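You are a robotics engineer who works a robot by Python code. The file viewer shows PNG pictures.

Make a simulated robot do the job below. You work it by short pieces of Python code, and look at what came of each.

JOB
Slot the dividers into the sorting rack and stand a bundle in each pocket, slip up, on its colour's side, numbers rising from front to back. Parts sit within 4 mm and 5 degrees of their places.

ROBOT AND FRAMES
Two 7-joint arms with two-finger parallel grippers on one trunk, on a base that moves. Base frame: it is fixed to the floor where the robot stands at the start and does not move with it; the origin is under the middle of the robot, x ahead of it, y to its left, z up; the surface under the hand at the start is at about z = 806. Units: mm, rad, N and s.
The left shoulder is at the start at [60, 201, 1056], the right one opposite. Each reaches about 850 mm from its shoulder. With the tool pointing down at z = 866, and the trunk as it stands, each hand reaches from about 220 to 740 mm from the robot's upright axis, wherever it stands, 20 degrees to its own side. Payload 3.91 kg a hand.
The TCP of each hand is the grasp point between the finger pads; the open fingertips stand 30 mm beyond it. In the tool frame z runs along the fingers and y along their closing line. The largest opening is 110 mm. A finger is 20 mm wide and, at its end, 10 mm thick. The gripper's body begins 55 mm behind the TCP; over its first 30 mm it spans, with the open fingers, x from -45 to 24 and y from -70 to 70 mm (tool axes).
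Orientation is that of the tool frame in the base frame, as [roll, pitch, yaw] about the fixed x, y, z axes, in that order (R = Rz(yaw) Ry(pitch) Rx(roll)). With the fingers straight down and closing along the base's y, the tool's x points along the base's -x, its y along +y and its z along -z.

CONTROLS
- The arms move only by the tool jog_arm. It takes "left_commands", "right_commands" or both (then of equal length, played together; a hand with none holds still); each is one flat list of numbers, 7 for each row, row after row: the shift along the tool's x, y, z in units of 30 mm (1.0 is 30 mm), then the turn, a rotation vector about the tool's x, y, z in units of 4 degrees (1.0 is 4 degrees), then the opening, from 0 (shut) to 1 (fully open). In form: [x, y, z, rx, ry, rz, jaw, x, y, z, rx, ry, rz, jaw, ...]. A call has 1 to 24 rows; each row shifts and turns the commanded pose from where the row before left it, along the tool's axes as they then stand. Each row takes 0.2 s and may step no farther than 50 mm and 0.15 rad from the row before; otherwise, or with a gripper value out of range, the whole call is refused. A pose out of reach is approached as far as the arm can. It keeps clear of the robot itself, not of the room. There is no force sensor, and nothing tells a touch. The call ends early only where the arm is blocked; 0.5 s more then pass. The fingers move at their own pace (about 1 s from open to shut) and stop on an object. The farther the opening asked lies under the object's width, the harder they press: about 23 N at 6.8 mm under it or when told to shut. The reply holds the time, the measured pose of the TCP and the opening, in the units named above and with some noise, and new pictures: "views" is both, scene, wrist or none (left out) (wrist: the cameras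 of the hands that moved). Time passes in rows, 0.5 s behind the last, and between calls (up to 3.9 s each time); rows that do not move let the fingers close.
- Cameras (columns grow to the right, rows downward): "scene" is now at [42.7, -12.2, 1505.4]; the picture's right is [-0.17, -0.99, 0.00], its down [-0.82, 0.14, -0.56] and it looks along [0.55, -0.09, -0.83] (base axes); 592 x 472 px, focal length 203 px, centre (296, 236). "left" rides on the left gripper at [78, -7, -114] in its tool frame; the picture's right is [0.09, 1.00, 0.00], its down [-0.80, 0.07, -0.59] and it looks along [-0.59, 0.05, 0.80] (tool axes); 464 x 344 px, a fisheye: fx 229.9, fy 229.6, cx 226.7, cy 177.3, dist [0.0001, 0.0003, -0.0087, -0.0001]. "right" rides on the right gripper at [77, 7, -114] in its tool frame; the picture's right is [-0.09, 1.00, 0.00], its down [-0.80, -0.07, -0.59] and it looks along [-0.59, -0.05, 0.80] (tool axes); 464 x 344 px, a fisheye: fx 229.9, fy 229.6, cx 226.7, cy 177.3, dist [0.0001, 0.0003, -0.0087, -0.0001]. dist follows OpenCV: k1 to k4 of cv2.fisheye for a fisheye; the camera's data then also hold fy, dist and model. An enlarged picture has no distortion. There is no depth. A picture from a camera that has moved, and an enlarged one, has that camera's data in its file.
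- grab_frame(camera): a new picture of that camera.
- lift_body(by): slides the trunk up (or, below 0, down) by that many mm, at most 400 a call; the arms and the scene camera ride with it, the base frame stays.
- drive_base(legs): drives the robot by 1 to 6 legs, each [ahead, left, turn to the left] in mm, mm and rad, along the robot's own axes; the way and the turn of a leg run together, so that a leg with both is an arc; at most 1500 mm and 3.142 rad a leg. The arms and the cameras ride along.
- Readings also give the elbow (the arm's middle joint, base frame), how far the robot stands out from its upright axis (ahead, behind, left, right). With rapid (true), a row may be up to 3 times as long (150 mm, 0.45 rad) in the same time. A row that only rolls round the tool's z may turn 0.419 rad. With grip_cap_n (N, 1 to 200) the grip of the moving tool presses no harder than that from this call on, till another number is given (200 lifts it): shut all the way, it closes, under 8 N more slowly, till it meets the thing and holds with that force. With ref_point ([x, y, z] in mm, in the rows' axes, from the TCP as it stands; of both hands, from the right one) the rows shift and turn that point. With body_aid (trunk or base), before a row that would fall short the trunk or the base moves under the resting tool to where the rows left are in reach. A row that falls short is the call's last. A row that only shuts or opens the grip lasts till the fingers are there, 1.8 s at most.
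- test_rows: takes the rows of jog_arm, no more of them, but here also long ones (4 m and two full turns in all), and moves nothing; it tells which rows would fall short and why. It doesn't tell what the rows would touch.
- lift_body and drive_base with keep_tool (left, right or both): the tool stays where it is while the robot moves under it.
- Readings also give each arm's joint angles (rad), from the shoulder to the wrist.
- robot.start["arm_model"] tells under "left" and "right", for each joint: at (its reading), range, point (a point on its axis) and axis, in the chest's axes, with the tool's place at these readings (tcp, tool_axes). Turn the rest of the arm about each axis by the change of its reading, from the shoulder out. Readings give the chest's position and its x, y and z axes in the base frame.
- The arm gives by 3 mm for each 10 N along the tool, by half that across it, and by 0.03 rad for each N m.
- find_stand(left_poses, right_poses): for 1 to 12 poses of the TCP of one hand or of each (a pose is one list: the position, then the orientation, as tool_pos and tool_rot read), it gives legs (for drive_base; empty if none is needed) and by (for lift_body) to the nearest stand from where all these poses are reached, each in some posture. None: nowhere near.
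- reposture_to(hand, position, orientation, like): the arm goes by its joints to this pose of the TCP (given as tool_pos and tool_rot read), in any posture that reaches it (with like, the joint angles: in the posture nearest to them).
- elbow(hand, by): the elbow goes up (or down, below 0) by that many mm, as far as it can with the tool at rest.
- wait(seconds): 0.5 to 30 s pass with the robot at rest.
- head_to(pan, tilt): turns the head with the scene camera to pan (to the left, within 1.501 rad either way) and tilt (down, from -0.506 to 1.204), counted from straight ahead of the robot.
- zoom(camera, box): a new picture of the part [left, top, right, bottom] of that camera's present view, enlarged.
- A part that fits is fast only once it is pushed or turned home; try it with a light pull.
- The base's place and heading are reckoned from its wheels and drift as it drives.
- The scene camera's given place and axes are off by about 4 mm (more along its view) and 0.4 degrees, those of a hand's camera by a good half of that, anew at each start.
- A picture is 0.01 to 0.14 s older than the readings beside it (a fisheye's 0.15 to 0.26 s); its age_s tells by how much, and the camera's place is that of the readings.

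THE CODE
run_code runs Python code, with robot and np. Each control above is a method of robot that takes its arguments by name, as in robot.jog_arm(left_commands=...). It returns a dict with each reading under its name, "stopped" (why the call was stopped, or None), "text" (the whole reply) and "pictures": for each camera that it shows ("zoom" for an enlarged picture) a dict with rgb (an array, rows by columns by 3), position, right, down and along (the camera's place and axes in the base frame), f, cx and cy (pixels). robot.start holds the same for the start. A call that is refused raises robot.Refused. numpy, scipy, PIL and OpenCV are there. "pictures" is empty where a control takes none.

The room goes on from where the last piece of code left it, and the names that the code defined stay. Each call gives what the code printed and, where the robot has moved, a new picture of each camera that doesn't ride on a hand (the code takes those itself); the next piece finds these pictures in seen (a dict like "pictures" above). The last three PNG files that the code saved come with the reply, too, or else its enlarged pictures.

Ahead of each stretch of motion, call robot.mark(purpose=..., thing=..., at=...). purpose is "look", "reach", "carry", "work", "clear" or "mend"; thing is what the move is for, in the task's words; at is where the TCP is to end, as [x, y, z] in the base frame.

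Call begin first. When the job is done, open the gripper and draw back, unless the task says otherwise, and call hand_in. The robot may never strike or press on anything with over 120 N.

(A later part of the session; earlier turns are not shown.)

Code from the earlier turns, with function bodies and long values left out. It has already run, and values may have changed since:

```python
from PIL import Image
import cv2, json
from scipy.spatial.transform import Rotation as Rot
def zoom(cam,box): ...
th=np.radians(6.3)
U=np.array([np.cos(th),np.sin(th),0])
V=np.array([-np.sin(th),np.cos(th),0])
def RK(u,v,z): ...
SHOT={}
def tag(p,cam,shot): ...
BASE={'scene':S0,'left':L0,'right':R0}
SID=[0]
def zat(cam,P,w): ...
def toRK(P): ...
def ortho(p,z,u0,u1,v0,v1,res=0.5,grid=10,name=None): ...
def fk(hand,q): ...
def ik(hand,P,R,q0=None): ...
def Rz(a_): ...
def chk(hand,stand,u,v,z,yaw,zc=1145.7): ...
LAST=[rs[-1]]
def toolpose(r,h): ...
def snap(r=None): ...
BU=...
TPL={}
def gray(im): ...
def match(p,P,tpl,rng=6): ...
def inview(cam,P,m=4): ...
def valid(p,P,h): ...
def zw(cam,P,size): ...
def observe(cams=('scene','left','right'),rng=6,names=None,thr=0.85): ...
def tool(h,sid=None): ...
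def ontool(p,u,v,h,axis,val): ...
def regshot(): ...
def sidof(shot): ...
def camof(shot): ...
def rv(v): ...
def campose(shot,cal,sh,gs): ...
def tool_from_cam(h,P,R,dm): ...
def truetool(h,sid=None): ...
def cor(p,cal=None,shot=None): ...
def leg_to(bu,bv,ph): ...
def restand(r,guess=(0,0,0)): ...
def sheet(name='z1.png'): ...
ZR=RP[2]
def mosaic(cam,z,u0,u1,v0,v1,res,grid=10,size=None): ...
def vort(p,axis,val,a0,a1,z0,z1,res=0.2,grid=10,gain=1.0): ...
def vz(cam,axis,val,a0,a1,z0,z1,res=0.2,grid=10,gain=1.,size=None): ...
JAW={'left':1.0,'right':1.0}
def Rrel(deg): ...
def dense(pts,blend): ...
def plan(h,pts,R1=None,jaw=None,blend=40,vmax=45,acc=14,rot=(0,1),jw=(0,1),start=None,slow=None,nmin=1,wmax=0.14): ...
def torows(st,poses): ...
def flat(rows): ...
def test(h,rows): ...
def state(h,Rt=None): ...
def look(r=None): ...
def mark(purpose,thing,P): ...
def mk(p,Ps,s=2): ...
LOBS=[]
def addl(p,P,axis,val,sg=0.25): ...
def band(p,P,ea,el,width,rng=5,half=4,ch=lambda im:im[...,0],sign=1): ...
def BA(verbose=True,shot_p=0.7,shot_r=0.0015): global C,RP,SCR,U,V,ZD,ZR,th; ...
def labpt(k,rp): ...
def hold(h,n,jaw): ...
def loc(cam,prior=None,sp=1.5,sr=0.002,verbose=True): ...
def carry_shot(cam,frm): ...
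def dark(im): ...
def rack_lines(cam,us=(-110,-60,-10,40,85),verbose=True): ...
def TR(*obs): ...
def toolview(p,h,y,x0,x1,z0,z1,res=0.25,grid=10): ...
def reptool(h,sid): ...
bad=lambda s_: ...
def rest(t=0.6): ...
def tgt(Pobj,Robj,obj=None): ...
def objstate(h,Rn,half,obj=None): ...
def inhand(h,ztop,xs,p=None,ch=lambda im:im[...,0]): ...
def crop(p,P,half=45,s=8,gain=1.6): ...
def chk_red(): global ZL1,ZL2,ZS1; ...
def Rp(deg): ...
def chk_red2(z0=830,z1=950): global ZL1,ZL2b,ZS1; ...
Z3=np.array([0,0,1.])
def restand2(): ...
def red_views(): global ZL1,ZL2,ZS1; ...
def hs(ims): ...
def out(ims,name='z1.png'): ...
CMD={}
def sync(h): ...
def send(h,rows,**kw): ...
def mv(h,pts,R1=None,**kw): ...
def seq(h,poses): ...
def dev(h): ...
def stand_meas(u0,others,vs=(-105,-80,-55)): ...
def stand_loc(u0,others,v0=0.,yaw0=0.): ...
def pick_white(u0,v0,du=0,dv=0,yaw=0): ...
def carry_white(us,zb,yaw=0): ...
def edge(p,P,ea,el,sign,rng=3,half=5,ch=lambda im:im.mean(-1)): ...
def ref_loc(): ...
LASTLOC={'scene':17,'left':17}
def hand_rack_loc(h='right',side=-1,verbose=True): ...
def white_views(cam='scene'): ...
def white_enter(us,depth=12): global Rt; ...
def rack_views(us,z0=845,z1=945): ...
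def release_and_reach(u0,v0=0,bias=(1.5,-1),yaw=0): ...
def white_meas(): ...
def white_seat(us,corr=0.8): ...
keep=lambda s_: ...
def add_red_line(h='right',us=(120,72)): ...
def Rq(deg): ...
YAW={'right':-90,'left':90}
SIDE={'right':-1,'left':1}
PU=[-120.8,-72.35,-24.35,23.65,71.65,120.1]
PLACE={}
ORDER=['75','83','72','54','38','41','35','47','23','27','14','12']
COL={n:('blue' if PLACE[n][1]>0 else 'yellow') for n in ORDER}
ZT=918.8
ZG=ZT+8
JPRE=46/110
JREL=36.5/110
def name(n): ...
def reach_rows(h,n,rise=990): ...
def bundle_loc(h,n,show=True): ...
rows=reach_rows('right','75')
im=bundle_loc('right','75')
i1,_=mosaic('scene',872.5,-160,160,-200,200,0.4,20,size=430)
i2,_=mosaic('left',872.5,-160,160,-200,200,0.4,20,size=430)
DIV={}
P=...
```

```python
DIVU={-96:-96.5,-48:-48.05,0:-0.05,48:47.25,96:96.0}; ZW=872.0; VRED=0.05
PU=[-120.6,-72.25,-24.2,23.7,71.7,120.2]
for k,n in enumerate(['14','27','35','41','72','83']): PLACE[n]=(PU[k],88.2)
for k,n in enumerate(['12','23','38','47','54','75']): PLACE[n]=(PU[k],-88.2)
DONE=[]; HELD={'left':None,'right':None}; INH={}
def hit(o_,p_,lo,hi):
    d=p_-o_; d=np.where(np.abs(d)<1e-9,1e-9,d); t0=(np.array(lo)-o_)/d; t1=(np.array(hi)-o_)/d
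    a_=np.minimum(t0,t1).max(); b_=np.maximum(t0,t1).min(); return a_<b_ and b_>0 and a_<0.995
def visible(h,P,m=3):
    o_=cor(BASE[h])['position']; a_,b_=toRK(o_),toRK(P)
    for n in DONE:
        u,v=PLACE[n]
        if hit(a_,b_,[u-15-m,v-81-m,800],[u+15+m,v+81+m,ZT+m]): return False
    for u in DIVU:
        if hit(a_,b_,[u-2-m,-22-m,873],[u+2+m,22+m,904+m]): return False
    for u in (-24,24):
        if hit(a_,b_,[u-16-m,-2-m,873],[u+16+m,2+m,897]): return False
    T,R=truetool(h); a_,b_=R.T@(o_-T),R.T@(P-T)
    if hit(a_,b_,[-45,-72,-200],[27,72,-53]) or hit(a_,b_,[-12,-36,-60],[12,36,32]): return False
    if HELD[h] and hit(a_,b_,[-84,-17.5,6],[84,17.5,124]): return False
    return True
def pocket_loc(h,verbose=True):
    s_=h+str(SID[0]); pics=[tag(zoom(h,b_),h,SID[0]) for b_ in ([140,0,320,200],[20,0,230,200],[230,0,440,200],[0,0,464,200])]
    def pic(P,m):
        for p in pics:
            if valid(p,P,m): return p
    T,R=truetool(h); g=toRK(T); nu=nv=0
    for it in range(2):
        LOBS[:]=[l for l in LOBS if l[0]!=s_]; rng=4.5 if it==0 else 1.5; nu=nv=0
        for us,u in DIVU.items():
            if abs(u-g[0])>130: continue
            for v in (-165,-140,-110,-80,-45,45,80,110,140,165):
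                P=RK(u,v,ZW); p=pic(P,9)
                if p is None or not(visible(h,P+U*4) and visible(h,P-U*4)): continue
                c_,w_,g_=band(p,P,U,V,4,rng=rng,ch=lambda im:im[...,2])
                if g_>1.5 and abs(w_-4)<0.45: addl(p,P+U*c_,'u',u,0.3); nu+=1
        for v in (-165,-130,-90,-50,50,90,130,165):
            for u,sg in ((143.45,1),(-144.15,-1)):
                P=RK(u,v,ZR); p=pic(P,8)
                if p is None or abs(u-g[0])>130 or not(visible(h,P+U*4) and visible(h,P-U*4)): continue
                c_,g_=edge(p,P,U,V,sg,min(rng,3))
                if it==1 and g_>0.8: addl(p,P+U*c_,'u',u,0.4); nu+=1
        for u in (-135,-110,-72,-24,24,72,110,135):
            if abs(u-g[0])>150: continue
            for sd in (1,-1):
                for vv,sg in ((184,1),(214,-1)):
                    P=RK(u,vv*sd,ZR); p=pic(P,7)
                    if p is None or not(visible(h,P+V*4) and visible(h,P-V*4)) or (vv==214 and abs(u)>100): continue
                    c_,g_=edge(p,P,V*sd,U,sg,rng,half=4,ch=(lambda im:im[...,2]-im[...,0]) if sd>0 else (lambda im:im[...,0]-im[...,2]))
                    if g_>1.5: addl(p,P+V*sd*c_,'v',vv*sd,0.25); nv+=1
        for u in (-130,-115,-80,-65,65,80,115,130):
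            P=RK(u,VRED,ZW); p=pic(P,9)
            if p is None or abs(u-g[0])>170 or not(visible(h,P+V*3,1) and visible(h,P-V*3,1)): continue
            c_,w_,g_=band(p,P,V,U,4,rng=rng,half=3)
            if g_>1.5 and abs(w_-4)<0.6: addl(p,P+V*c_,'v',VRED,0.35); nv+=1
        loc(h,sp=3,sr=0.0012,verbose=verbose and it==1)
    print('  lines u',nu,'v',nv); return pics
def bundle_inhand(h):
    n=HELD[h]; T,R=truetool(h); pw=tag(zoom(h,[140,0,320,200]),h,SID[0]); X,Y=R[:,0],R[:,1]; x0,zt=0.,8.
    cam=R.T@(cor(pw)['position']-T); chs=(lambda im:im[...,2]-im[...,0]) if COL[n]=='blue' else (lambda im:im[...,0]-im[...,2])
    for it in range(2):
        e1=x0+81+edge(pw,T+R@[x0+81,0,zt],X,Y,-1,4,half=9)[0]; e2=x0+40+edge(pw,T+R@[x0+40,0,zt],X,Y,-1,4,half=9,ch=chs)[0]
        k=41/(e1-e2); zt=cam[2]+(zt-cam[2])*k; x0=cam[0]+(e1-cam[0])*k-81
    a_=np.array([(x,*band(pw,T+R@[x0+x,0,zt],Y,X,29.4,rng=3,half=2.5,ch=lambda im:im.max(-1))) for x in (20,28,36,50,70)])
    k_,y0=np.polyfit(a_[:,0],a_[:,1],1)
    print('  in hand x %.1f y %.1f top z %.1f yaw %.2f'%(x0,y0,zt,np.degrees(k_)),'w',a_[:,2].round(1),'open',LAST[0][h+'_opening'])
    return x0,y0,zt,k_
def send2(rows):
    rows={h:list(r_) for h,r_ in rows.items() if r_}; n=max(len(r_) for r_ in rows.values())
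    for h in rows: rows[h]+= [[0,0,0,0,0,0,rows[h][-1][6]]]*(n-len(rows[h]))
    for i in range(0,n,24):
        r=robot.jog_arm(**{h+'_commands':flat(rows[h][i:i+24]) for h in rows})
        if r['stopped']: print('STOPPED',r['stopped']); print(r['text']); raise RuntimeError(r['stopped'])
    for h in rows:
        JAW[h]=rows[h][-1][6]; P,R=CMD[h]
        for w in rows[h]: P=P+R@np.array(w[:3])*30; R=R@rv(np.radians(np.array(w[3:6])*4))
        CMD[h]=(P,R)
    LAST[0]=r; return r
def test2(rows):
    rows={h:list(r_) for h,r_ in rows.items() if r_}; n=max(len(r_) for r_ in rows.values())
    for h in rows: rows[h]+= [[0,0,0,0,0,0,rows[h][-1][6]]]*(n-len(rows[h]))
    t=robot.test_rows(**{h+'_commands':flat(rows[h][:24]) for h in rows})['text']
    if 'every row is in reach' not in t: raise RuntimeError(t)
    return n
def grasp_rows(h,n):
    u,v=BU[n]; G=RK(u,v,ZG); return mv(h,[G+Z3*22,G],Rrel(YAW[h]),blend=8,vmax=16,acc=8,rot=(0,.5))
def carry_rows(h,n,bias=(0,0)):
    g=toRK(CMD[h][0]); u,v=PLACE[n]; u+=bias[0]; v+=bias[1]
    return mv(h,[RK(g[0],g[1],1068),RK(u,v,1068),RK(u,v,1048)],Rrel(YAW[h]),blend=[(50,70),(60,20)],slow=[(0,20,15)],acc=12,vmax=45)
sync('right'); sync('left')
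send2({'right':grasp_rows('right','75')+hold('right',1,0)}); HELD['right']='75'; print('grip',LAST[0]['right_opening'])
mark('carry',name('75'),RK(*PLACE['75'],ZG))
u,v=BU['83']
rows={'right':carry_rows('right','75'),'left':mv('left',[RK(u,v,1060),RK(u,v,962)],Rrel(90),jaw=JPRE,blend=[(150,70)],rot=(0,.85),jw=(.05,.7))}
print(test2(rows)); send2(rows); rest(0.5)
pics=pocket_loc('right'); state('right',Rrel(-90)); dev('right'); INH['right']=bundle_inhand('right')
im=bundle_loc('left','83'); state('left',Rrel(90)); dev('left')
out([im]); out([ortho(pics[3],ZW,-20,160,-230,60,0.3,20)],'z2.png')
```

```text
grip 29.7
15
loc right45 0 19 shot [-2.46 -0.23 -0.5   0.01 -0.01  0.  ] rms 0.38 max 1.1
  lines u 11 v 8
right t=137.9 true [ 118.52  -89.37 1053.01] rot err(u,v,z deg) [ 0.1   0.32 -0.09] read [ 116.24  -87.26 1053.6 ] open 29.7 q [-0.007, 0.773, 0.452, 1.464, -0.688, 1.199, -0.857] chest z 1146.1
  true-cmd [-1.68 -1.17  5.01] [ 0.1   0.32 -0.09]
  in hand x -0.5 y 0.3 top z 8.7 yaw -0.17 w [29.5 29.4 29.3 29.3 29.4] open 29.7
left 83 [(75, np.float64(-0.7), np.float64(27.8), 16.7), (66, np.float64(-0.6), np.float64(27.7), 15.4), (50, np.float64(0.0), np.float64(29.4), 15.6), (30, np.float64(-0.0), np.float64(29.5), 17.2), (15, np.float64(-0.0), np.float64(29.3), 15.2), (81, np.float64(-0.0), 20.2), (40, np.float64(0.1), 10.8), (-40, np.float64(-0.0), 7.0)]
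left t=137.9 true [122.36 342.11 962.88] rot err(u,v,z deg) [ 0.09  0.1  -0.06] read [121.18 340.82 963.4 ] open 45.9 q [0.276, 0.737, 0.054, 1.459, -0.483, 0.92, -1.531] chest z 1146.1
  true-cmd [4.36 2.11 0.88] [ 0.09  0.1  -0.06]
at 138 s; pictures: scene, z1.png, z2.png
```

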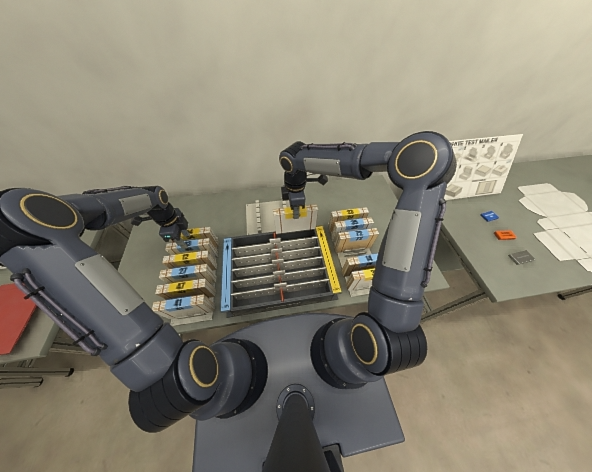

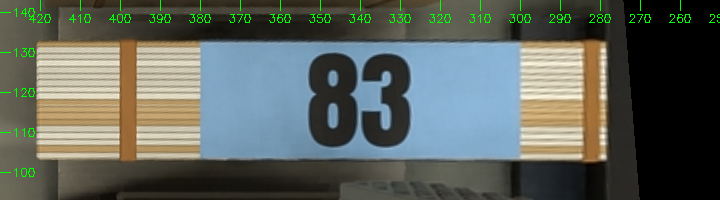

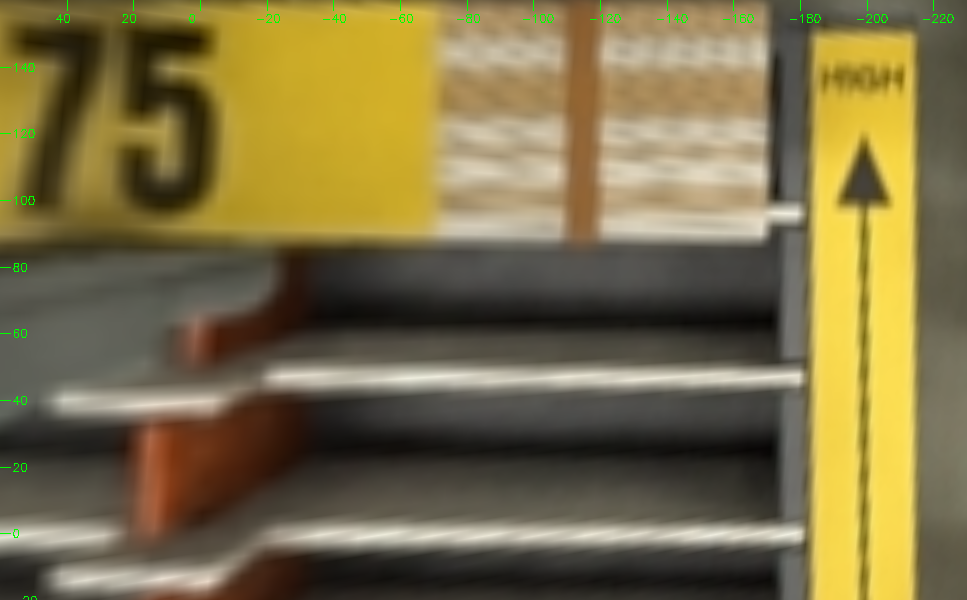

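```python
def held_view(h,name_='z1.png'):
    carry_shot('scene',LASTLOC['scene']); T,R=truetool(h); z=zat('scene',T+R@[0,0,60],99)
    return toolview(z,h,15*(1 if h=='right' else -1),-100,100,-10,140,0.25,10)
out([held_view('right')])
```

```text
at 138 s; pictures: z1.png
```

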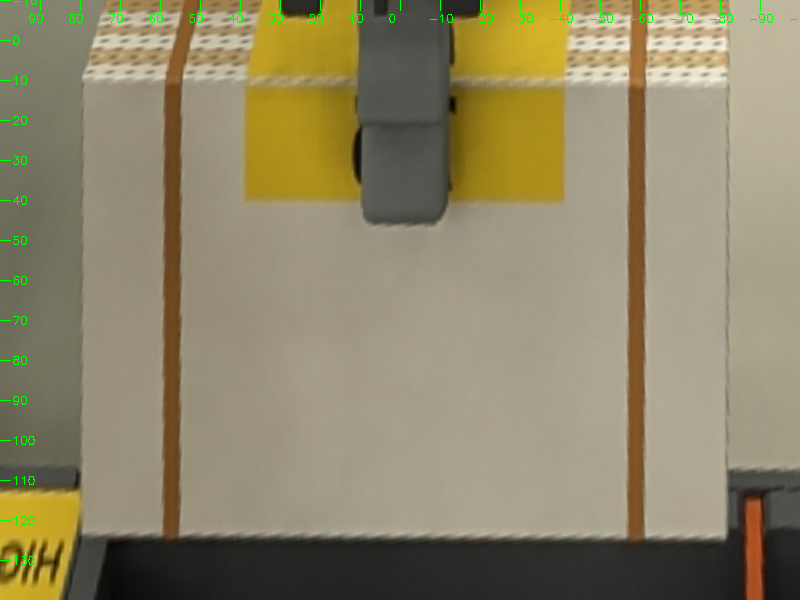

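```python
def bobj(h):
    x0,y0,zt,k_=INH[h]; return [np.array([x0,y0,zt+114]),rv([0,0,k_])]
def place_rows(h):
    n=HELD[h]; u,v=PLACE[n]; sync(h); Pt,Rt_=tgt(RK(u,v,803.5),Rrel(YAW[h]),bobj(h)); P,_=CMD[h]
    dz=P[2]-Pt[2]
    return mv(h,[Pt+Z3*(dz-9),Pt],Rt_,blend=[(6,12)],vmax=24,acc=8,rot=(0,.18),slow=[(0,10,6),(-7,None,5)])
def bstate(h):
    n=HELD[h]; o_,Ro=bobj(h); T,R=truetool(h); P=toRK(T+R@o_); Pt=toRK(T+R@(o_-[0,0,114])); e=Rz(-th)@np.degrees(Rot.from_matrix(R@Ro@Rrel(YAW[h]).T).as_rotvec())
    print('  bundle',n,'bottom err',P-[*PLACE[n],804.3],'top err',(Pt-[*PLACE[n],0])[:2],'rot',e); return P-[*PLACE[n],804.3]
def phase_down(hp,hg,ng):
    rows={}
    if hp: rows[hp]=place_rows(hp); mark('carry',name(HELD[hp]),RK(*PLACE[HELD[hp]],ZG))
    if hg:
        sync(hg); g=grasp_rows(hg,ng); rows[hg]=hold(hg,max(0,(len(rows[hp]) if hp else 0)-len(g)-1),JAW[hg])+g
    test2(rows); send2(rows); rest(0.5)
    if hp:
        pics=pocket_loc(hp); state(hp,Rrel(YAW[hp])); dev(hp); INH[hp]=bundle_inhand(hp); e=bstate(hp)
        ref_loc(); u,v=PLACE[HELD[hp]]
        out([mosaic('scene',ZT,u-40,u+40,v-110,v+110,0.25,10,size=250)[0]])
        return e
phase_down('right','left','83')
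```

```text
loc right46 0 18 shot [-3.79 -0.36 -1.19  0.   -0.02  0.03] rms 0.34 max 0.6
  lines u 10 v 8
right t=140.8 true [121.13 -87.31 926.89] rot err(u,v,z deg) [-0.09 -0.03 -0.01] read [119.97 -85.47 926.5 ] open 29.7 q [0.028, 0.991, 0.36, 1.515, -0.836, 0.939, -0.768] chest z 1144.8
  true-cmd [0.63 1.44 0.73] [-0.09 -0.03  0.16]
  in hand x -0.5 y 0.2 top z 8.7 yaw -0.13 w [29.4 29.3 29.4 29.4 29.5] open 29.7
  bundle 75 bottom err [ 0.75  1.2  -0.09] top err [0.69 1.38] rot [-0.09 -0.03  0.12]
at 141 s; pictures: scene, z1.png
```

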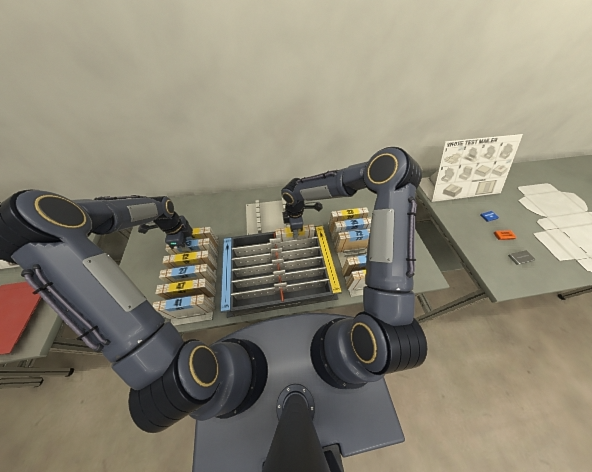

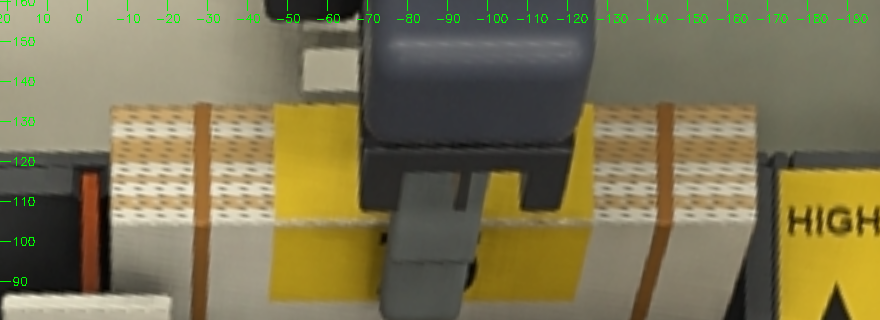

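```python
def paths(rows):
    o_={}; n=max(len(r_) for r_ in rows.values())
    for h in rows:
        P,R=CMD[h]; L=[]
        for w in rows[h]: P=P+R@np.array(w[:3])*30; R=R@rv(np.radians(np.array(w[3:6])*4)); L.append(toRK(P))
        o_[h]=np.array(L+[L[-1]]*(n-len(L)))
    return o_
def phase_swap(hp,hg,ng,nnext,bias=(0,0)):
    # hp lets go and reaches for nnext; hg grips ng and carries it
    rows={hp:hold(hp,1,JREL)}
    if hg: rows[hg]=hold(hg,1,0)
    mark('clear',name(HELD[hp]),CMD[hp][0]+Z3*60); r=send2(rows); DONE.append(HELD[hp]); HELD[hp]=None
    print('openings',r['left_opening'],r['right_opening'])
    assert r[hp+'_opening']>34
    rows={}
    if hg:
        assert 27<r[hg+'_opening']<31.5; HELD[hg]=ng
        rows[hg]=carry_rows(hg,ng,bias); mark('carry',name(ng),RK(*PLACE[ng],ZG))
    if nnext: rows[hp]=reach_rows(hp,nnext)
    else: rows[hp]=park_rows(hp)
    if hg:
        p=paths(rows); gap=(p['left'][:,1]-p['right'][:,1]).min(); print('rows',{h:len(x) for h,x in rows.items()},'least gap in v',round(gap)); assert gap>230
    test2(rows); send2(rows); rest(0.5); ims=[]
    if hg:
        pocket_loc(hg); state(hg,Rrel(YAW[hg])); dev(hg); INH[hg]=bundle_inhand(hg); bstate(hg)
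    if nnext:
        ims.append(bundle_loc(hp,nnext)); state(hp,Rrel(YAW[hp])); dev(hp)
    ref_loc()
    if hg: ims.append(held_view(hg))
    out(ims+[rack_top()])
def rack_top(res=0.5):
    return mosaic('scene',ZT,-150,150,-180,180,res,20,size=420)[0]
_rl=ref_loc
def ref_loc():
    import io,contextlib
    with contextlib.redirect_stdout(io.StringIO()):
        carry_shot('scene',LASTLOC['scene']); pr=SHOT['scene'+str(SID[0])].copy()
        moved=set(DONE)|{x for x in HELD.values() if x}
        observe(cams=('scene',),names=[k for k in TPL if k[0]!='n' or k[1:] not in moved],rng=3); rack_lines('scene',us=(-100,0,80)); loc('scene',pr,sp=0.5,sr=0.0008); LASTLOC['scene']=SID[0]
phase_swap('right','left','83','72')
```

```text
openings 29.5 36.8
rows {'left': 12, 'right': 11} least gap in v 428
loc left47 0 17 shot [-0.89 -1.01  1.45 -0.01 -0.01  0.01] rms 0.19 max 0.4
  lines u 11 v 6
left t=146.0 true [ 116.8    90.19 1045.66] rot err(u,v,z deg) [ 0.1  -0.14 -0.09] read [ 116.55   89.13 1045.7 ] open 29.5 q [-0.225, 0.757, 0.136, 1.457, -0.483, 1.096, -0.997] chest z 1146.7
  true-cmd [-3.4   1.99 -2.34] [ 0.1  -0.14 -0.09]
  in hand x 0.3 y 0.4 top z 8.1 yaw -1.07 w [29.2 29.2 29.2 27.8 27.8] open 29.5
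  bundle 83 bottom err [ -2.69   2.52 119.29] top err [-2.97  2.33] rot [ 0.1  -0.14  0.98]
right 72 [(75, np.float64(-0.0), np.float64(29.0), 17.6), (66, np.float64(-0.0), np.float64(29.1), 16.1), (50, np.float64(0.1), np.float64(29.1), 19.5), (30, np.float64(-0.0), np.float64(29.4), 16.3), (15, np.float64(0.0), np.float64(29.3), 17.8), (81, np.float64(-0.0), 17.6), (40, np.float64(0.0), 12.3), (-40, np.float64(-0.0), 7.1)]
right t=146.0 true [  61.16 -339.85  956.53] rot err(u,v,z deg) [ 0.03 -0.11 -0.04] read [  58.85 -338.29  956.9 ] open 45.5 q [0.592, 0.623, 0.38, 1.74, -0.763, 0.862, -1.323] chest z 1146.7
  true-cmd [ 1.16  0.15 -5.47] [ 0.03 -0.11 -0.04]
at 146 s; pictures: scene
```

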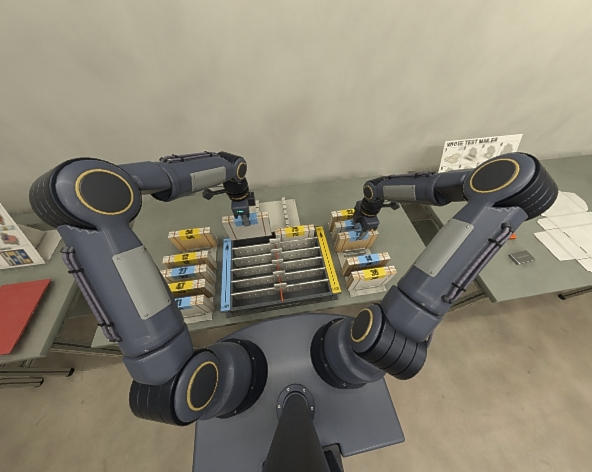

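```python
def bundle_inhand(h):
    n=HELD[h]; T,R=truetool(h); pw=tag(zoom(h,[140,0,320,200]),h,SID[0]); X,Y=R[:,0],R[:,1]; x0,zt=0.,8.
    cam=R.T@(cor(pw)['position']-T); chs=(lambda im:im[...,2]-im[...,0]) if COL[n]=='blue' else (lambda im:im[...,0]-im[...,2])
    for it in range(2):
        e1=x0+81+edge(pw,T+R@[x0+81,0,zt],X,Y,-1,4,half=9)[0]; e2=x0+40+edge(pw,T+R@[x0+40,0,zt],X,Y,-1,4,half=9,ch=chs)[0]
        k=41/(e1-e2); zt=cam[2]+(zt-cam[2])*k; x0=cam[0]+(e1-cam[0])*k-81
    a_=np.array([(x,*band(pw,T+R@[x0+x,0,zt],Y,X,29.4,rng=3,half=1.5,ch=lambda im:im[...,0] if x>42 else im.max(-1))) for x in (18,24,30,36,48,58.3,70,76)])
    ok=np.abs(a_[:,2]-29.4)<0.55; b_=a_[ok]
    if len(b_)>2 and np.ptp(b_[:,0])>25: k_,y0=np.polyfit(b_[:,0],b_[:,1],1)
    else: k_,y0=0.,(b_[:,1].mean() if len(b_) else 0.2)
    print('  in hand x %.1f y %.1f top z %.1f yaw %.2f'%(x0,y0,zt,np.degrees(k_)),'used',ok.sum(),'open',LAST[0][h+'_opening'])
    return x0,y0,zt,k_
INH['left']=bundle_inhand('left'); bstate('left')
def out(ims,name='z1.png'):
    im=hs(ims)
    if im.shape[1]>1900: k=1900/im.shape[1]; im=cv2.resize(im,None,fx=k,fy=k,interpolation=cv2.INTER_AREA)
    Image.fromarray(im).save(name)
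out([held_view('left'),rack_top()])
```

```text
in hand x 0.3 y 0.1 top z 8.0 yaw -0.32 used 5 open 29.5
  bundle 83 bottom err [ -2.99   2.52 119.31] top err [-3.26  2.33] rot [ 0.1  -0.14  0.23]
at 146 s; pictures: z1.png
```

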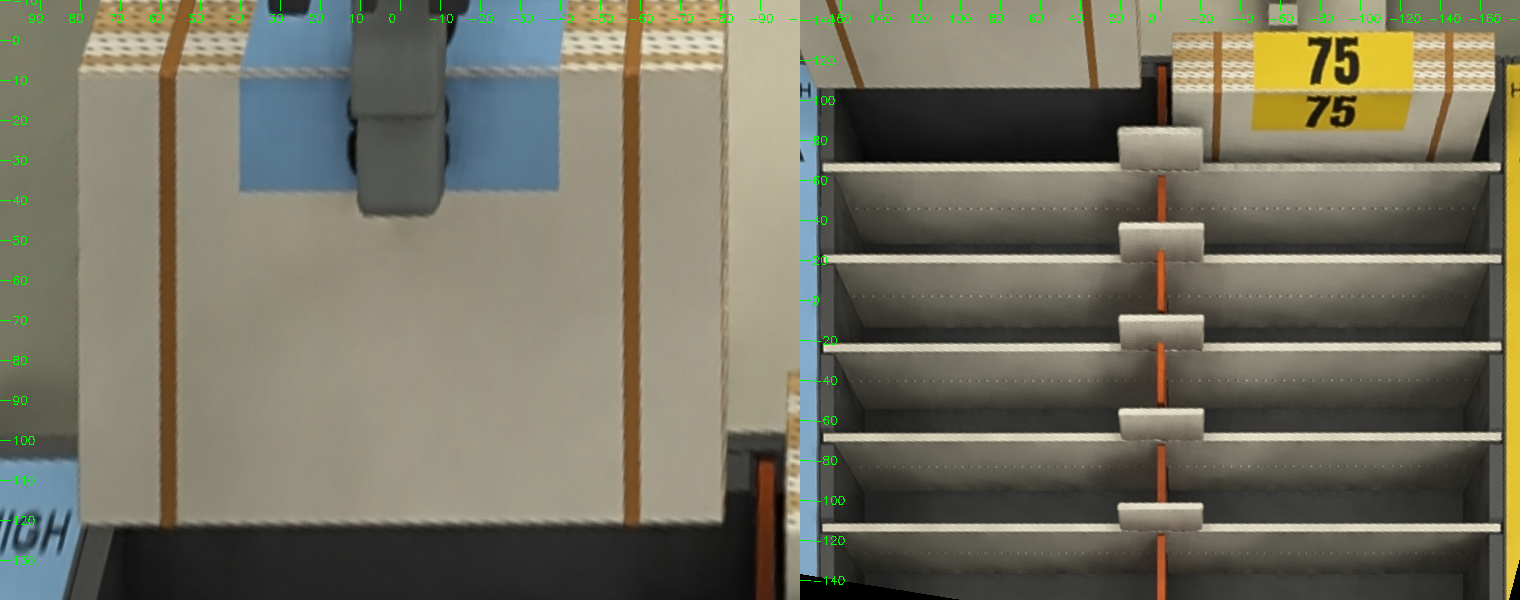

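```python
phase_down('left','right','72')
```

```text
loc left48 0 18 shot [-1.04 -0.83  0.45 -0.01  0.   -0.01] rms 0.23 max 0.6
  lines u 10 v 8
left t=148.9 true [119.01  84.75 926.05] rot err(u,v,z deg) [ 0.11 -0.13 -0.05] read [117.83  83.55 925.4 ] open 29.5 q [-0.192, 0.977, 0.073, 1.496, -0.559, 0.834, -0.937] chest z 1146.7
  true-cmd [-1.07 -3.13  0.5 ] [ 0.11 -0.13  0.27]
  in hand x 0.1 y 0.1 top z 9.0 yaw -0.08 used 7 open 29.5
  bundle 83 bottom err [-0.8  -3.14 -1.24] top err [-1.06 -3.35] rot [ 0.11 -0.13  0.03]
at 149 s; pictures: scene, z1.png
```

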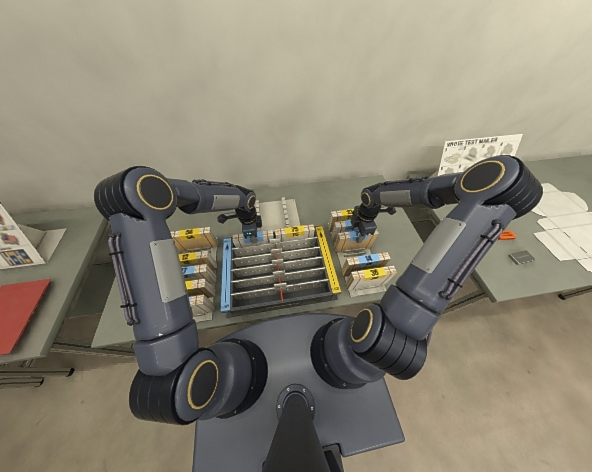

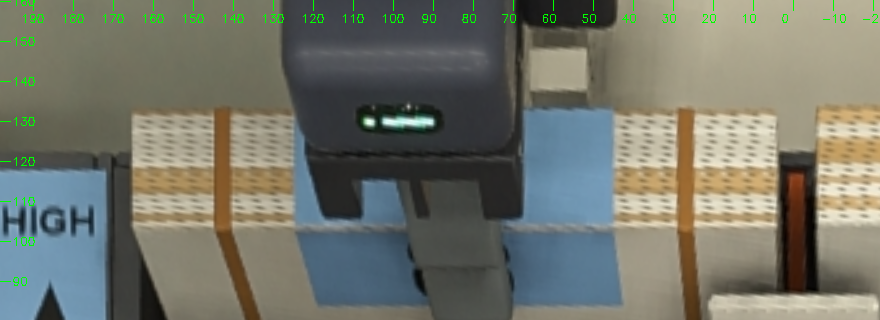

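```python
def measure_down(h):
    pocket_loc(h); state(h,Rrel(YAW[h])); dev(h); INH[h]=bundle_inhand(h); e=bstate(h)
    ref_loc(); u,v=PLACE[HELD[h]]; out([mosaic('scene',ZT,u-40,u+40,v-110,v+110,0.25,10,size=250)[0]]); return e
h='left'; P,R=CMD[h]; d=U*1.0+V*3.3
mark('mend',name('83'),RK(*PLACE['83'],ZG))
send2({h:seq(h,[(P+Z3*3+d*.2,R,0),(P+Z3*3+d,R,0),(P+Z3*0.5+d,R,0)])}); rest(0.5); measure_down(h)
```

```text
loc left49 0 21 shot [ 0.32  0.68  0.2  -0.01 -0.01  0.01] rms 0.16 max 0.5
  lines u 13 v 8
left t=150.2 true [121.18  89.03 928.33] rot err(u,v,z deg) [ 0.04 -0.14 -0.04] read [119.77  88.26 929.2 ] open 29.5 q [-0.182, 0.972, 0.075, 1.491, -0.557, 0.841, -0.949] chest z 1146.7
  true-cmd [ 0.1  -2.15  2.29] [ 0.04 -0.14  0.29]
  in hand x 0.1 y 0.1 top z 9.0 yaw -0.13 used 5 open 29.5
  bundle 83 bottom err [1.37 0.98 0.99] top err [1.1  0.89] rot [ 0.04 -0.14  0.09]
at 150 s; pictures: scene, z1.png
```

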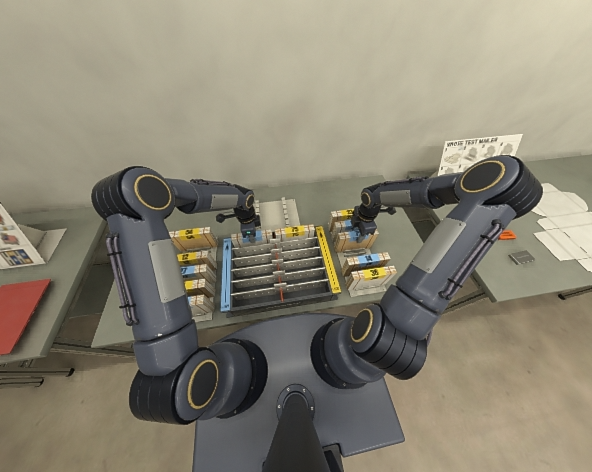

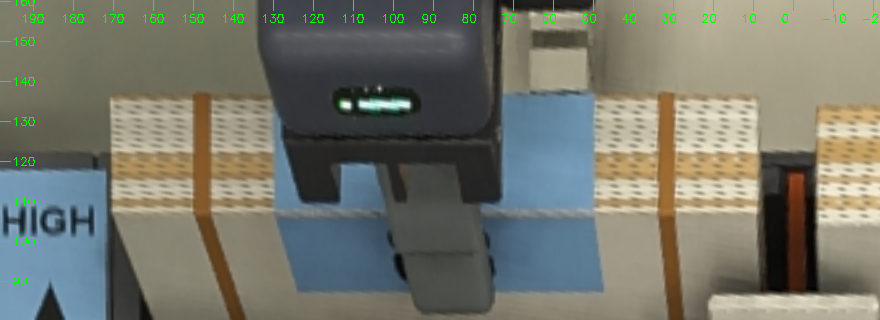

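```python
h='left'; P,R=CMD[h]
send2({h:seq(h,[(P-Z3*2.8-U*0.6-V*0.3,R,0)])}); rest(0.5); e=measure_down(h)
if np.abs(e[:2]).max()<2.0:
    phase_swap('left','right','72','54')
```

```text
loc left50 0 18 shot [ 0.28 -0.95 -0.18 -0.    0.01 -0.01] rms 0.18 max 0.3
  lines u 10 v 8
left t=151.5 true [120.35  89.69 926.11] rot err(u,v,z deg) [ 0.02 -0.18 -0.07] read [119.08  88.34 925.5 ] open 29.5 q [-0.182, 0.974, 0.073, 1.494, -0.559, 0.834, -0.948] chest z 1146.7
  true-cmd [-0.13 -1.19  2.86] [ 0.02 -0.18  0.25]
  in hand x 0.1 y 0.1 top z 9.0 yaw -0.12 used 5 open 29.5
  bundle 83 bottom err [ 0.65  1.61 -1.24] top err [0.28 1.56] rot [ 0.02 -0.18  0.05]
openings 36.6 29.8
rows {'right': 16, 'left': 11} least gap in v 252
loc right51 0 27 shot [-3.05 -1.31  0.54  0.03 -0.05  0.04] rms 0.44 max 1.5
  lines u 22 v 5
right t=157.4 true [  68.44   86.83 1049.73] rot err(u,v,z deg) [-0.01  0.07  0.39] read [  67.32   88.99 1048.9 ] open 29.8 q [-0.344, 0.979, 0.506, 1.342, -0.724, 1.246, -0.508] chest z 1144.6
  true-cmd [-3.26 -1.37  1.73] [-0.01  0.07  0.39]
  in hand x 0.2 y 0.1 top z 9.5 yaw 0.02 used 7 open 29.8
  bundle 72 bottom err [ -3.54  -1.59 121.91] top err [-3.4  -1.57] rot [-0.01  0.07  0.36]
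left 54 [(75, np.float64(-0.6), np.float64(28.0), 16.1), (66, np.float64(-0.5), np.float64(27.7), 12.9), (50, np.float64(0.9), np.float64(27.3), 11.3), (30, np.float64(-0.0), np.float64(29.4), 20.2), (15, np.float64(0.0), np.float64(29.3), 18.3), (81, np.float64(-0.0), 18.8), (40, np.float64(0.0), 11.1), (-40, np.float64(-0.0), 6.9)]
left t=157.4 true [177.61 335.79 963.06] rot err(u,v,z deg) [-0.22  0.11 -0.17] read [175.49 333.34 964.3 ] open 45.6 q [0.264, 0.874, 0.108, 1.204, -0.494, 1.049, -1.538] chest z 1144.6
  true-cmd [ 1.61 -4.21  1.06] [-0.22  0.11 -0.17]
at 157 s; pictures: scene, z1.png
```

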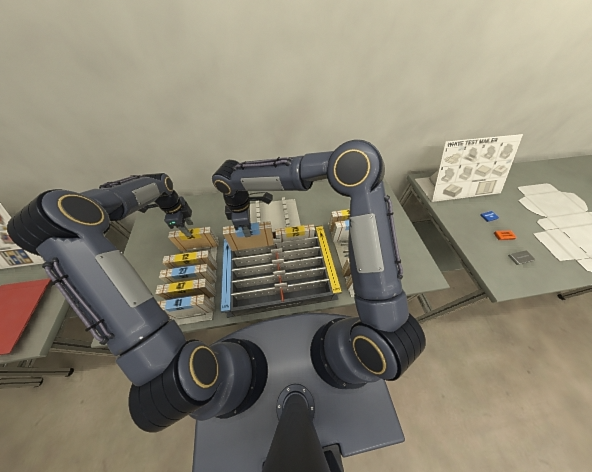

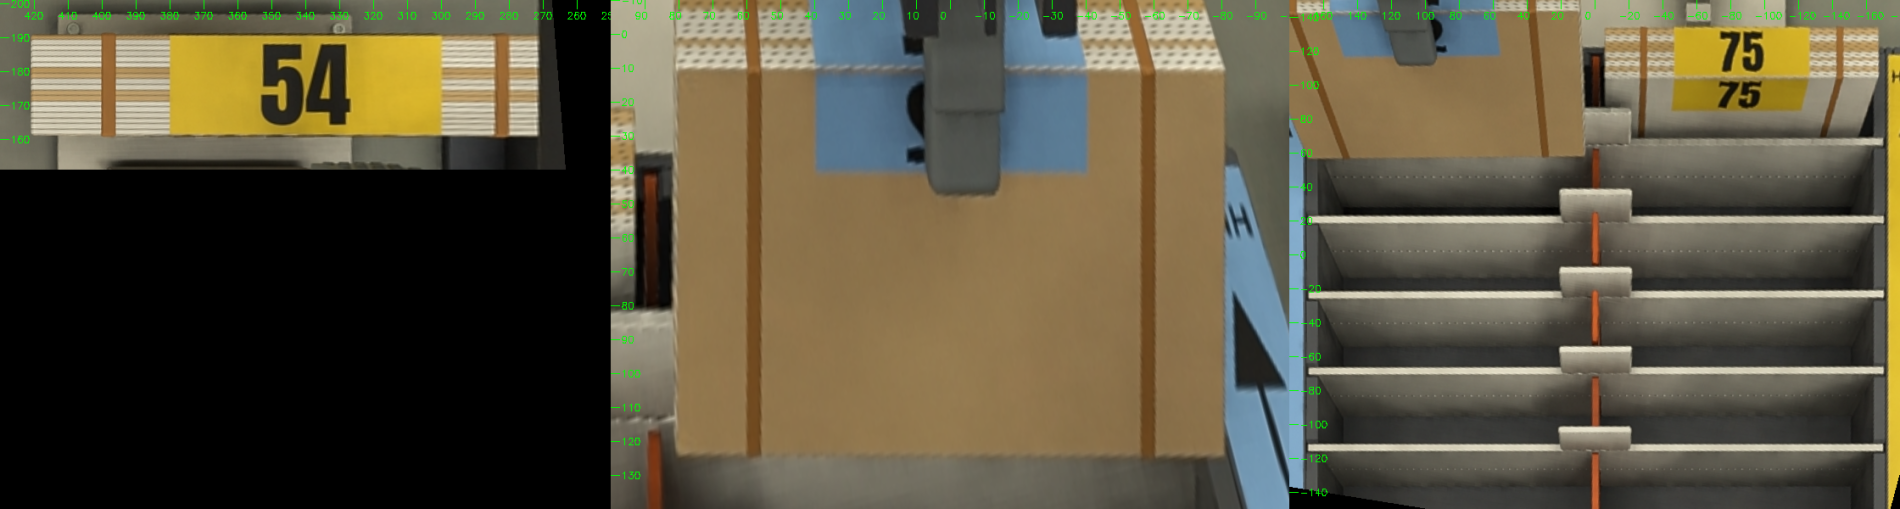

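```python
def place_rows(h,zb=810.5):
    n=HELD[h]; u,v=PLACE[n]; sync(h); Pt,Rt_=tgt(RK(u,v,zb),Rrel(YAW[h]),bobj(h)); P,_=CMD[h]
    dz=P[2]-Pt[2]
    return mv(h,[Pt+Z3*(dz-9),Pt],Rt_,blend=[(6,12)],vmax=24,acc=8,rot=(0,.18),slow=[(0,10,6)])
def quiet(f,*a,**k):
    import io,contextlib
    with contextlib.redirect_stdout(io.StringIO()): return f(*a,**k)
def phase_down(hp,hg,ng):
    rows={hp:place_rows(hp)}; mark('carry',name(HELD[hp]),RK(*PLACE[HELD[hp]],ZG))
    if hg:
        sync(hg); g=grasp_rows(hg,ng); rows[hg]=hold(hg,max(0,len(rows[hp])-len(g)),JAW[hg])+g
    test2(rows); send2(rows); rest(0.5)
    pocket_loc(hp); dev(hp); INH[hp]=bundle_inhand(hp); e=bstate(hp)
    if not(2<e[2]<11 and np.abs(e[:2]).max()<5):
        print('unexpected'); ref_loc(); out([held_view(hp),rack_top()]); return None
    P,R=CMD[hp]; d=-(U*e[0]+V*e[1])*0.8; dz=e[2]+2.2
    send2({hp:seq(hp,[(P+d*.8-Z3*dz*.35,R,0),(P+d-Z3*dz*.75,R,0),(P+d-Z3*dz,R,0)])}); rest(0.5)
    return measure_down(hp)
e=phase_down('right','left','54')
```

```text
loc right52 0 16 shot [-2.25 -1.54  0.25  0.02 -0.01  0.01] rms 0.40 max 1.1
  lines u 12 v 4
  true-cmd [ 1.18  1.35 -0.09] [-0.01  0.12 -0.09]
  in hand x 0.2 y 0.1 top z 9.4 yaw 0.01 used 7 open 29.8
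  bundle 72 bottom err [0.93 1.3  6.21] top err [1.17 1.31] rot [-0.01  0.12 -0.07]
loc right53 0 15 shot [-2.62 -1.22 -0.39  0.   -0.01  0.01] rms 0.15 max 0.3
  lines u 12 v 3
right t=161.6 true [ 72.42  89.74 927.03] rot err(u,v,z deg) [ 0.07  0.14 -0.13] read [ 70.57  91.03 927.4 ] open 29.8 q [-0.325, 1.178, 0.394, 1.375, -0.819, 1.002, -0.452] chest z 1144.6
  true-cmd [1.34 2.38 1.42] [ 0.07  0.14 -0.16]
  in hand x 0.2 y 0.1 top z 9.4 yaw 0.01 used 7 open 29.8
  bundle 72 bottom err [ 0.31  1.46 -0.68] top err [0.58 1.32] rot [ 0.07  0.14 -0.14]
at 162 s; pictures: scene, z1.png
```

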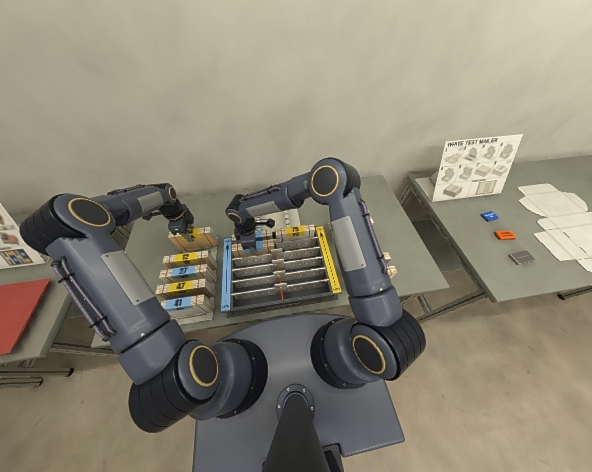

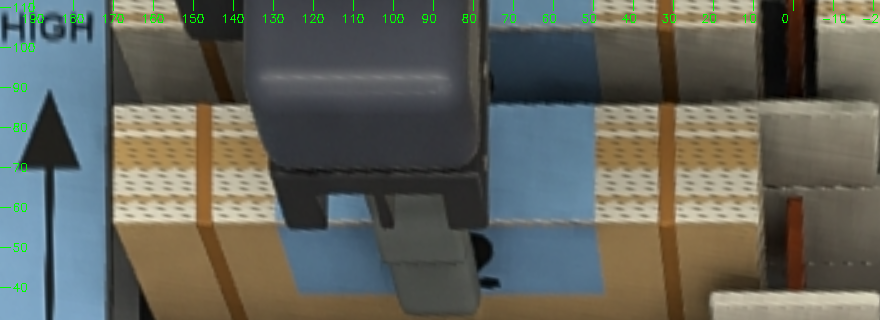

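```python
phase_swap('right','left','54','38')
```

```text
openings 29.7 36.6
rows {'left': 17, 'right': 15} least gap in v 252
loc left54 0 23 shot [ 0.91 -1.57  1.58 -0.03 -0.01  0.03] rms 0.31 max 0.8
  lines u 18 v 5
left t=167.5 true [  71.19  -86.9  1049.02] rot err(u,v,z deg) [ 0.17 -0.09  0.36] read [  70.61  -88.52 1048.4 ] open 29.7 q [-0.543, 0.953, 0.192, 1.306, -0.471, 1.162, -0.658] chest z 1145.5
  true-cmd [-0.51  1.3   1.02] [ 0.17 -0.09  0.36]
  in hand x -1.7 y 0.0 top z 8.4 yaw 0.10 used 3 open 29.7
  bundle 54 bottom err [ -0.27  -0.06 122.34] top err [-0.45 -0.4 ] rot [ 0.17 -0.09  0.26]
right 38 [(75, np.float64(0.6), np.float64(27.4), 6.4), (66, np.float64(0.6), np.float64(27.4), 6.1), (50, np.float64(0.6), np.float64(27.4), 3.7), (30, np.float64(-0.2), np.float64(29.3), 11.7), (15, np.float64(-0.2), np.float64(29.3), 15.4), (81, np.float64(-0.0), 16.0), (40, np.float64(-0.0), 9.5), (-40, np.float64(0.0), 5.5)]
right t=167.5 true [-111.77 -339.1   961.15] rot err(u,v,z deg) [ 0.27 -0.16 -0.04] read [-114.54 -337.21  960.7 ] open 46.0 q [0.75, 0.253, 0.272, 2.309, -0.764, 0.546, -1.396] chest z 1145.5
  true-cmd [ 2.23  0.9  -0.85] [ 0.27 -0.16 -0.04]
at 168 s; pictures: scene, z1.png
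```

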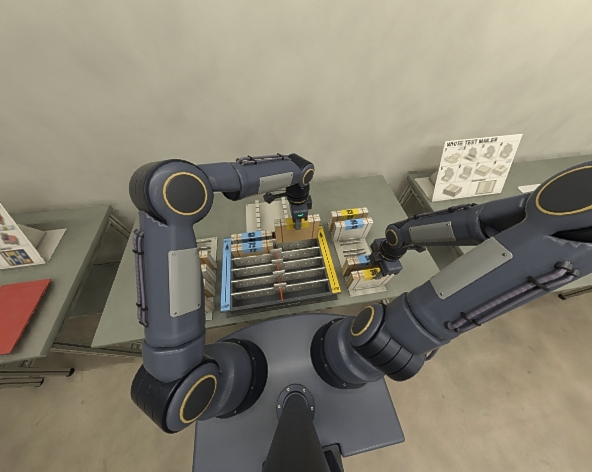

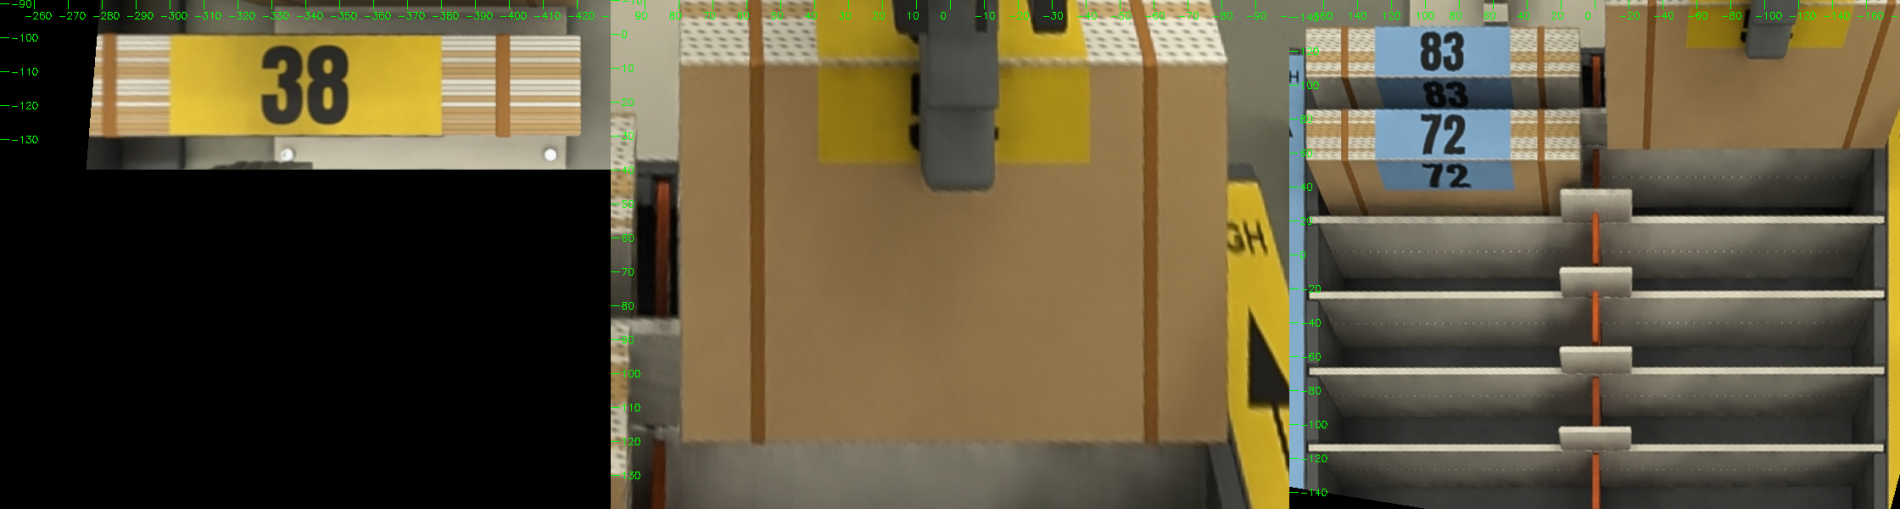

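```python
DB={'right':(-0.8,-1.2),'left':(0.3,1.2)}
def place_rows(h,zb=810.5):
    n=HELD[h]; u,v=PLACE[n]; sync(h); Pt,Rt_=tgt(RK(u+DB[h][0],v+DB[h][1],zb),Rrel(YAW[h]),bobj(h)); P,_=CMD[h]
    dz=P[2]-Pt[2]
    return mv(h,[Pt+Z3*(dz-9),Pt],Rt_,blend=[(6,12)],vmax=24,acc=8,rot=(0,.18),slow=[(0,10,6)])
e=phase_down('left','right','38')
```

```text
loc left55 0 13 shot [ 0.89 -1.39 -0.41 -0.02 -0.02  0.03] rms 0.21 max 0.5
  lines u 10 v 3
  true-cmd [ 0.28  0.32 -1.05] [ 0.01 -0.01 -0.14]
  in hand x -1.7 y 0.1 top z 8.4 yaw 0.00 used 4 open 29.7
  bundle 54 bottom err [0.62 1.54 5.16] top err [0.6  1.53] rot [ 0.01 -0.01 -0.04]
loc left56 0 13 shot [ 0.24 -0.97  0.92 -0.01 -0.01  0.01] rms 0.23 max 0.4
  lines u 10 v 3
left t=171.7 true [ 72.01 -86.83 925.73] rot err(u,v,z deg) [-0.01  0.03 -0.07] read [ 71.64 -88.33 925.7 ] open 29.7 q [-0.504, 1.157, 0.131, 1.356, -0.539, 0.904, -0.623] chest z 1145.5
  true-cmd [ 0.55 -0.32  0.21] [-0.01  0.03 -0.17]
  in hand x -1.7 y 0.1 top z 8.3 yaw 0.00 used 4 open 29.7
  bundle 54 bottom err [ 0.3  -0.35 -0.9 ] top err [ 0.36 -0.33] rot [-0.01  0.03 -0.07]
at 172 s; pictures: scene, z1.png
```

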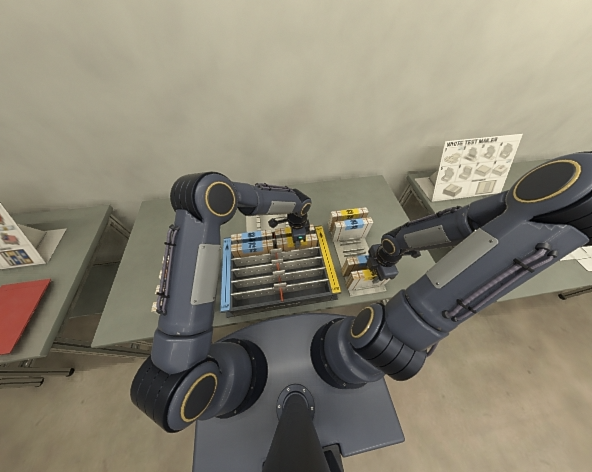

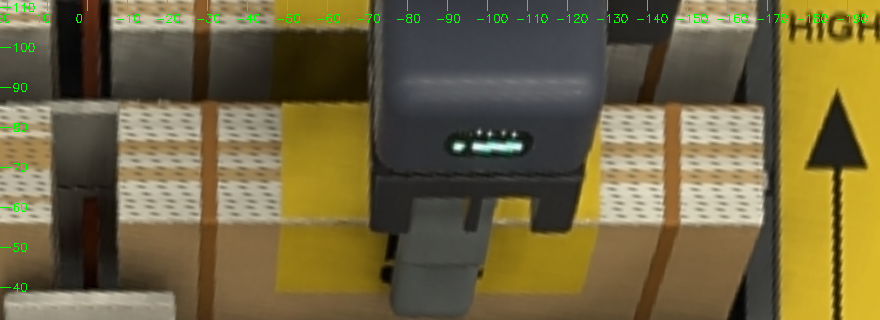

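```python
phase_swap('left','right','38','41')
```

```text
openings 36.7 29.4
rows {'right': 13, 'left': 15} least gap in v 253
loc right57 0 28 shot [-2.31 -2.25 -2.38  0.02  0.04 -0.07] rms 0.37 max 0.9
  lines u 15 v 13
right t=177.2 true [ -26.26  -86.92 1048.14] rot err(u,v,z deg) [-0.07  0.   -0.02] read [ -27.07  -84.57 1047.8 ] open 29.4 q [0.096, 0.534, 0.651, 2.007, -0.738, 1.035, -0.55] chest z 1145.8
  true-cmd [-2.06  1.28  0.14] [-0.07  0.   -0.02]
  in hand x -0.7 y 0.1 top z 8.0 yaw 0.10 used 7 open 29.4
  bundle 38 bottom err [ -2.2    1.83 121.87] top err [-2.19  1.97] rot [-0.07  0.   -0.12]
left 41 [(75, np.float64(-0.1), np.float64(29.3), 15.3), (66, np.float64(0.0), np.float64(28.9), 11.6), (50, np.float64(0.1), np.float64(28.9), 13.6), (30, np.float64(-0.1), np.float64(29.4), 16.0), (15, np.float64(-0.0), np.float64(29.3), 13.0), (81, np.float64(-0.0), 18.0), (40, np.float64(0.1), 9.8), (-40, np.float64(-0.0), 6.2)]
left t=177.2 true [-113.59  340.79  961.2 ] rot err(u,v,z deg) [-0.17  0.12 -0.06] read [-114.9   340.15  961.3 ] open 45.7 q [0.386, 0.265, -0.094, 2.288, -0.616, 0.506, -1.531] chest z 1145.8
  true-cmd [ 0.41  0.79 -0.8 ] [-0.17  0.12 -0.06]
at 177 s; pictures: scene, z1.png
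```

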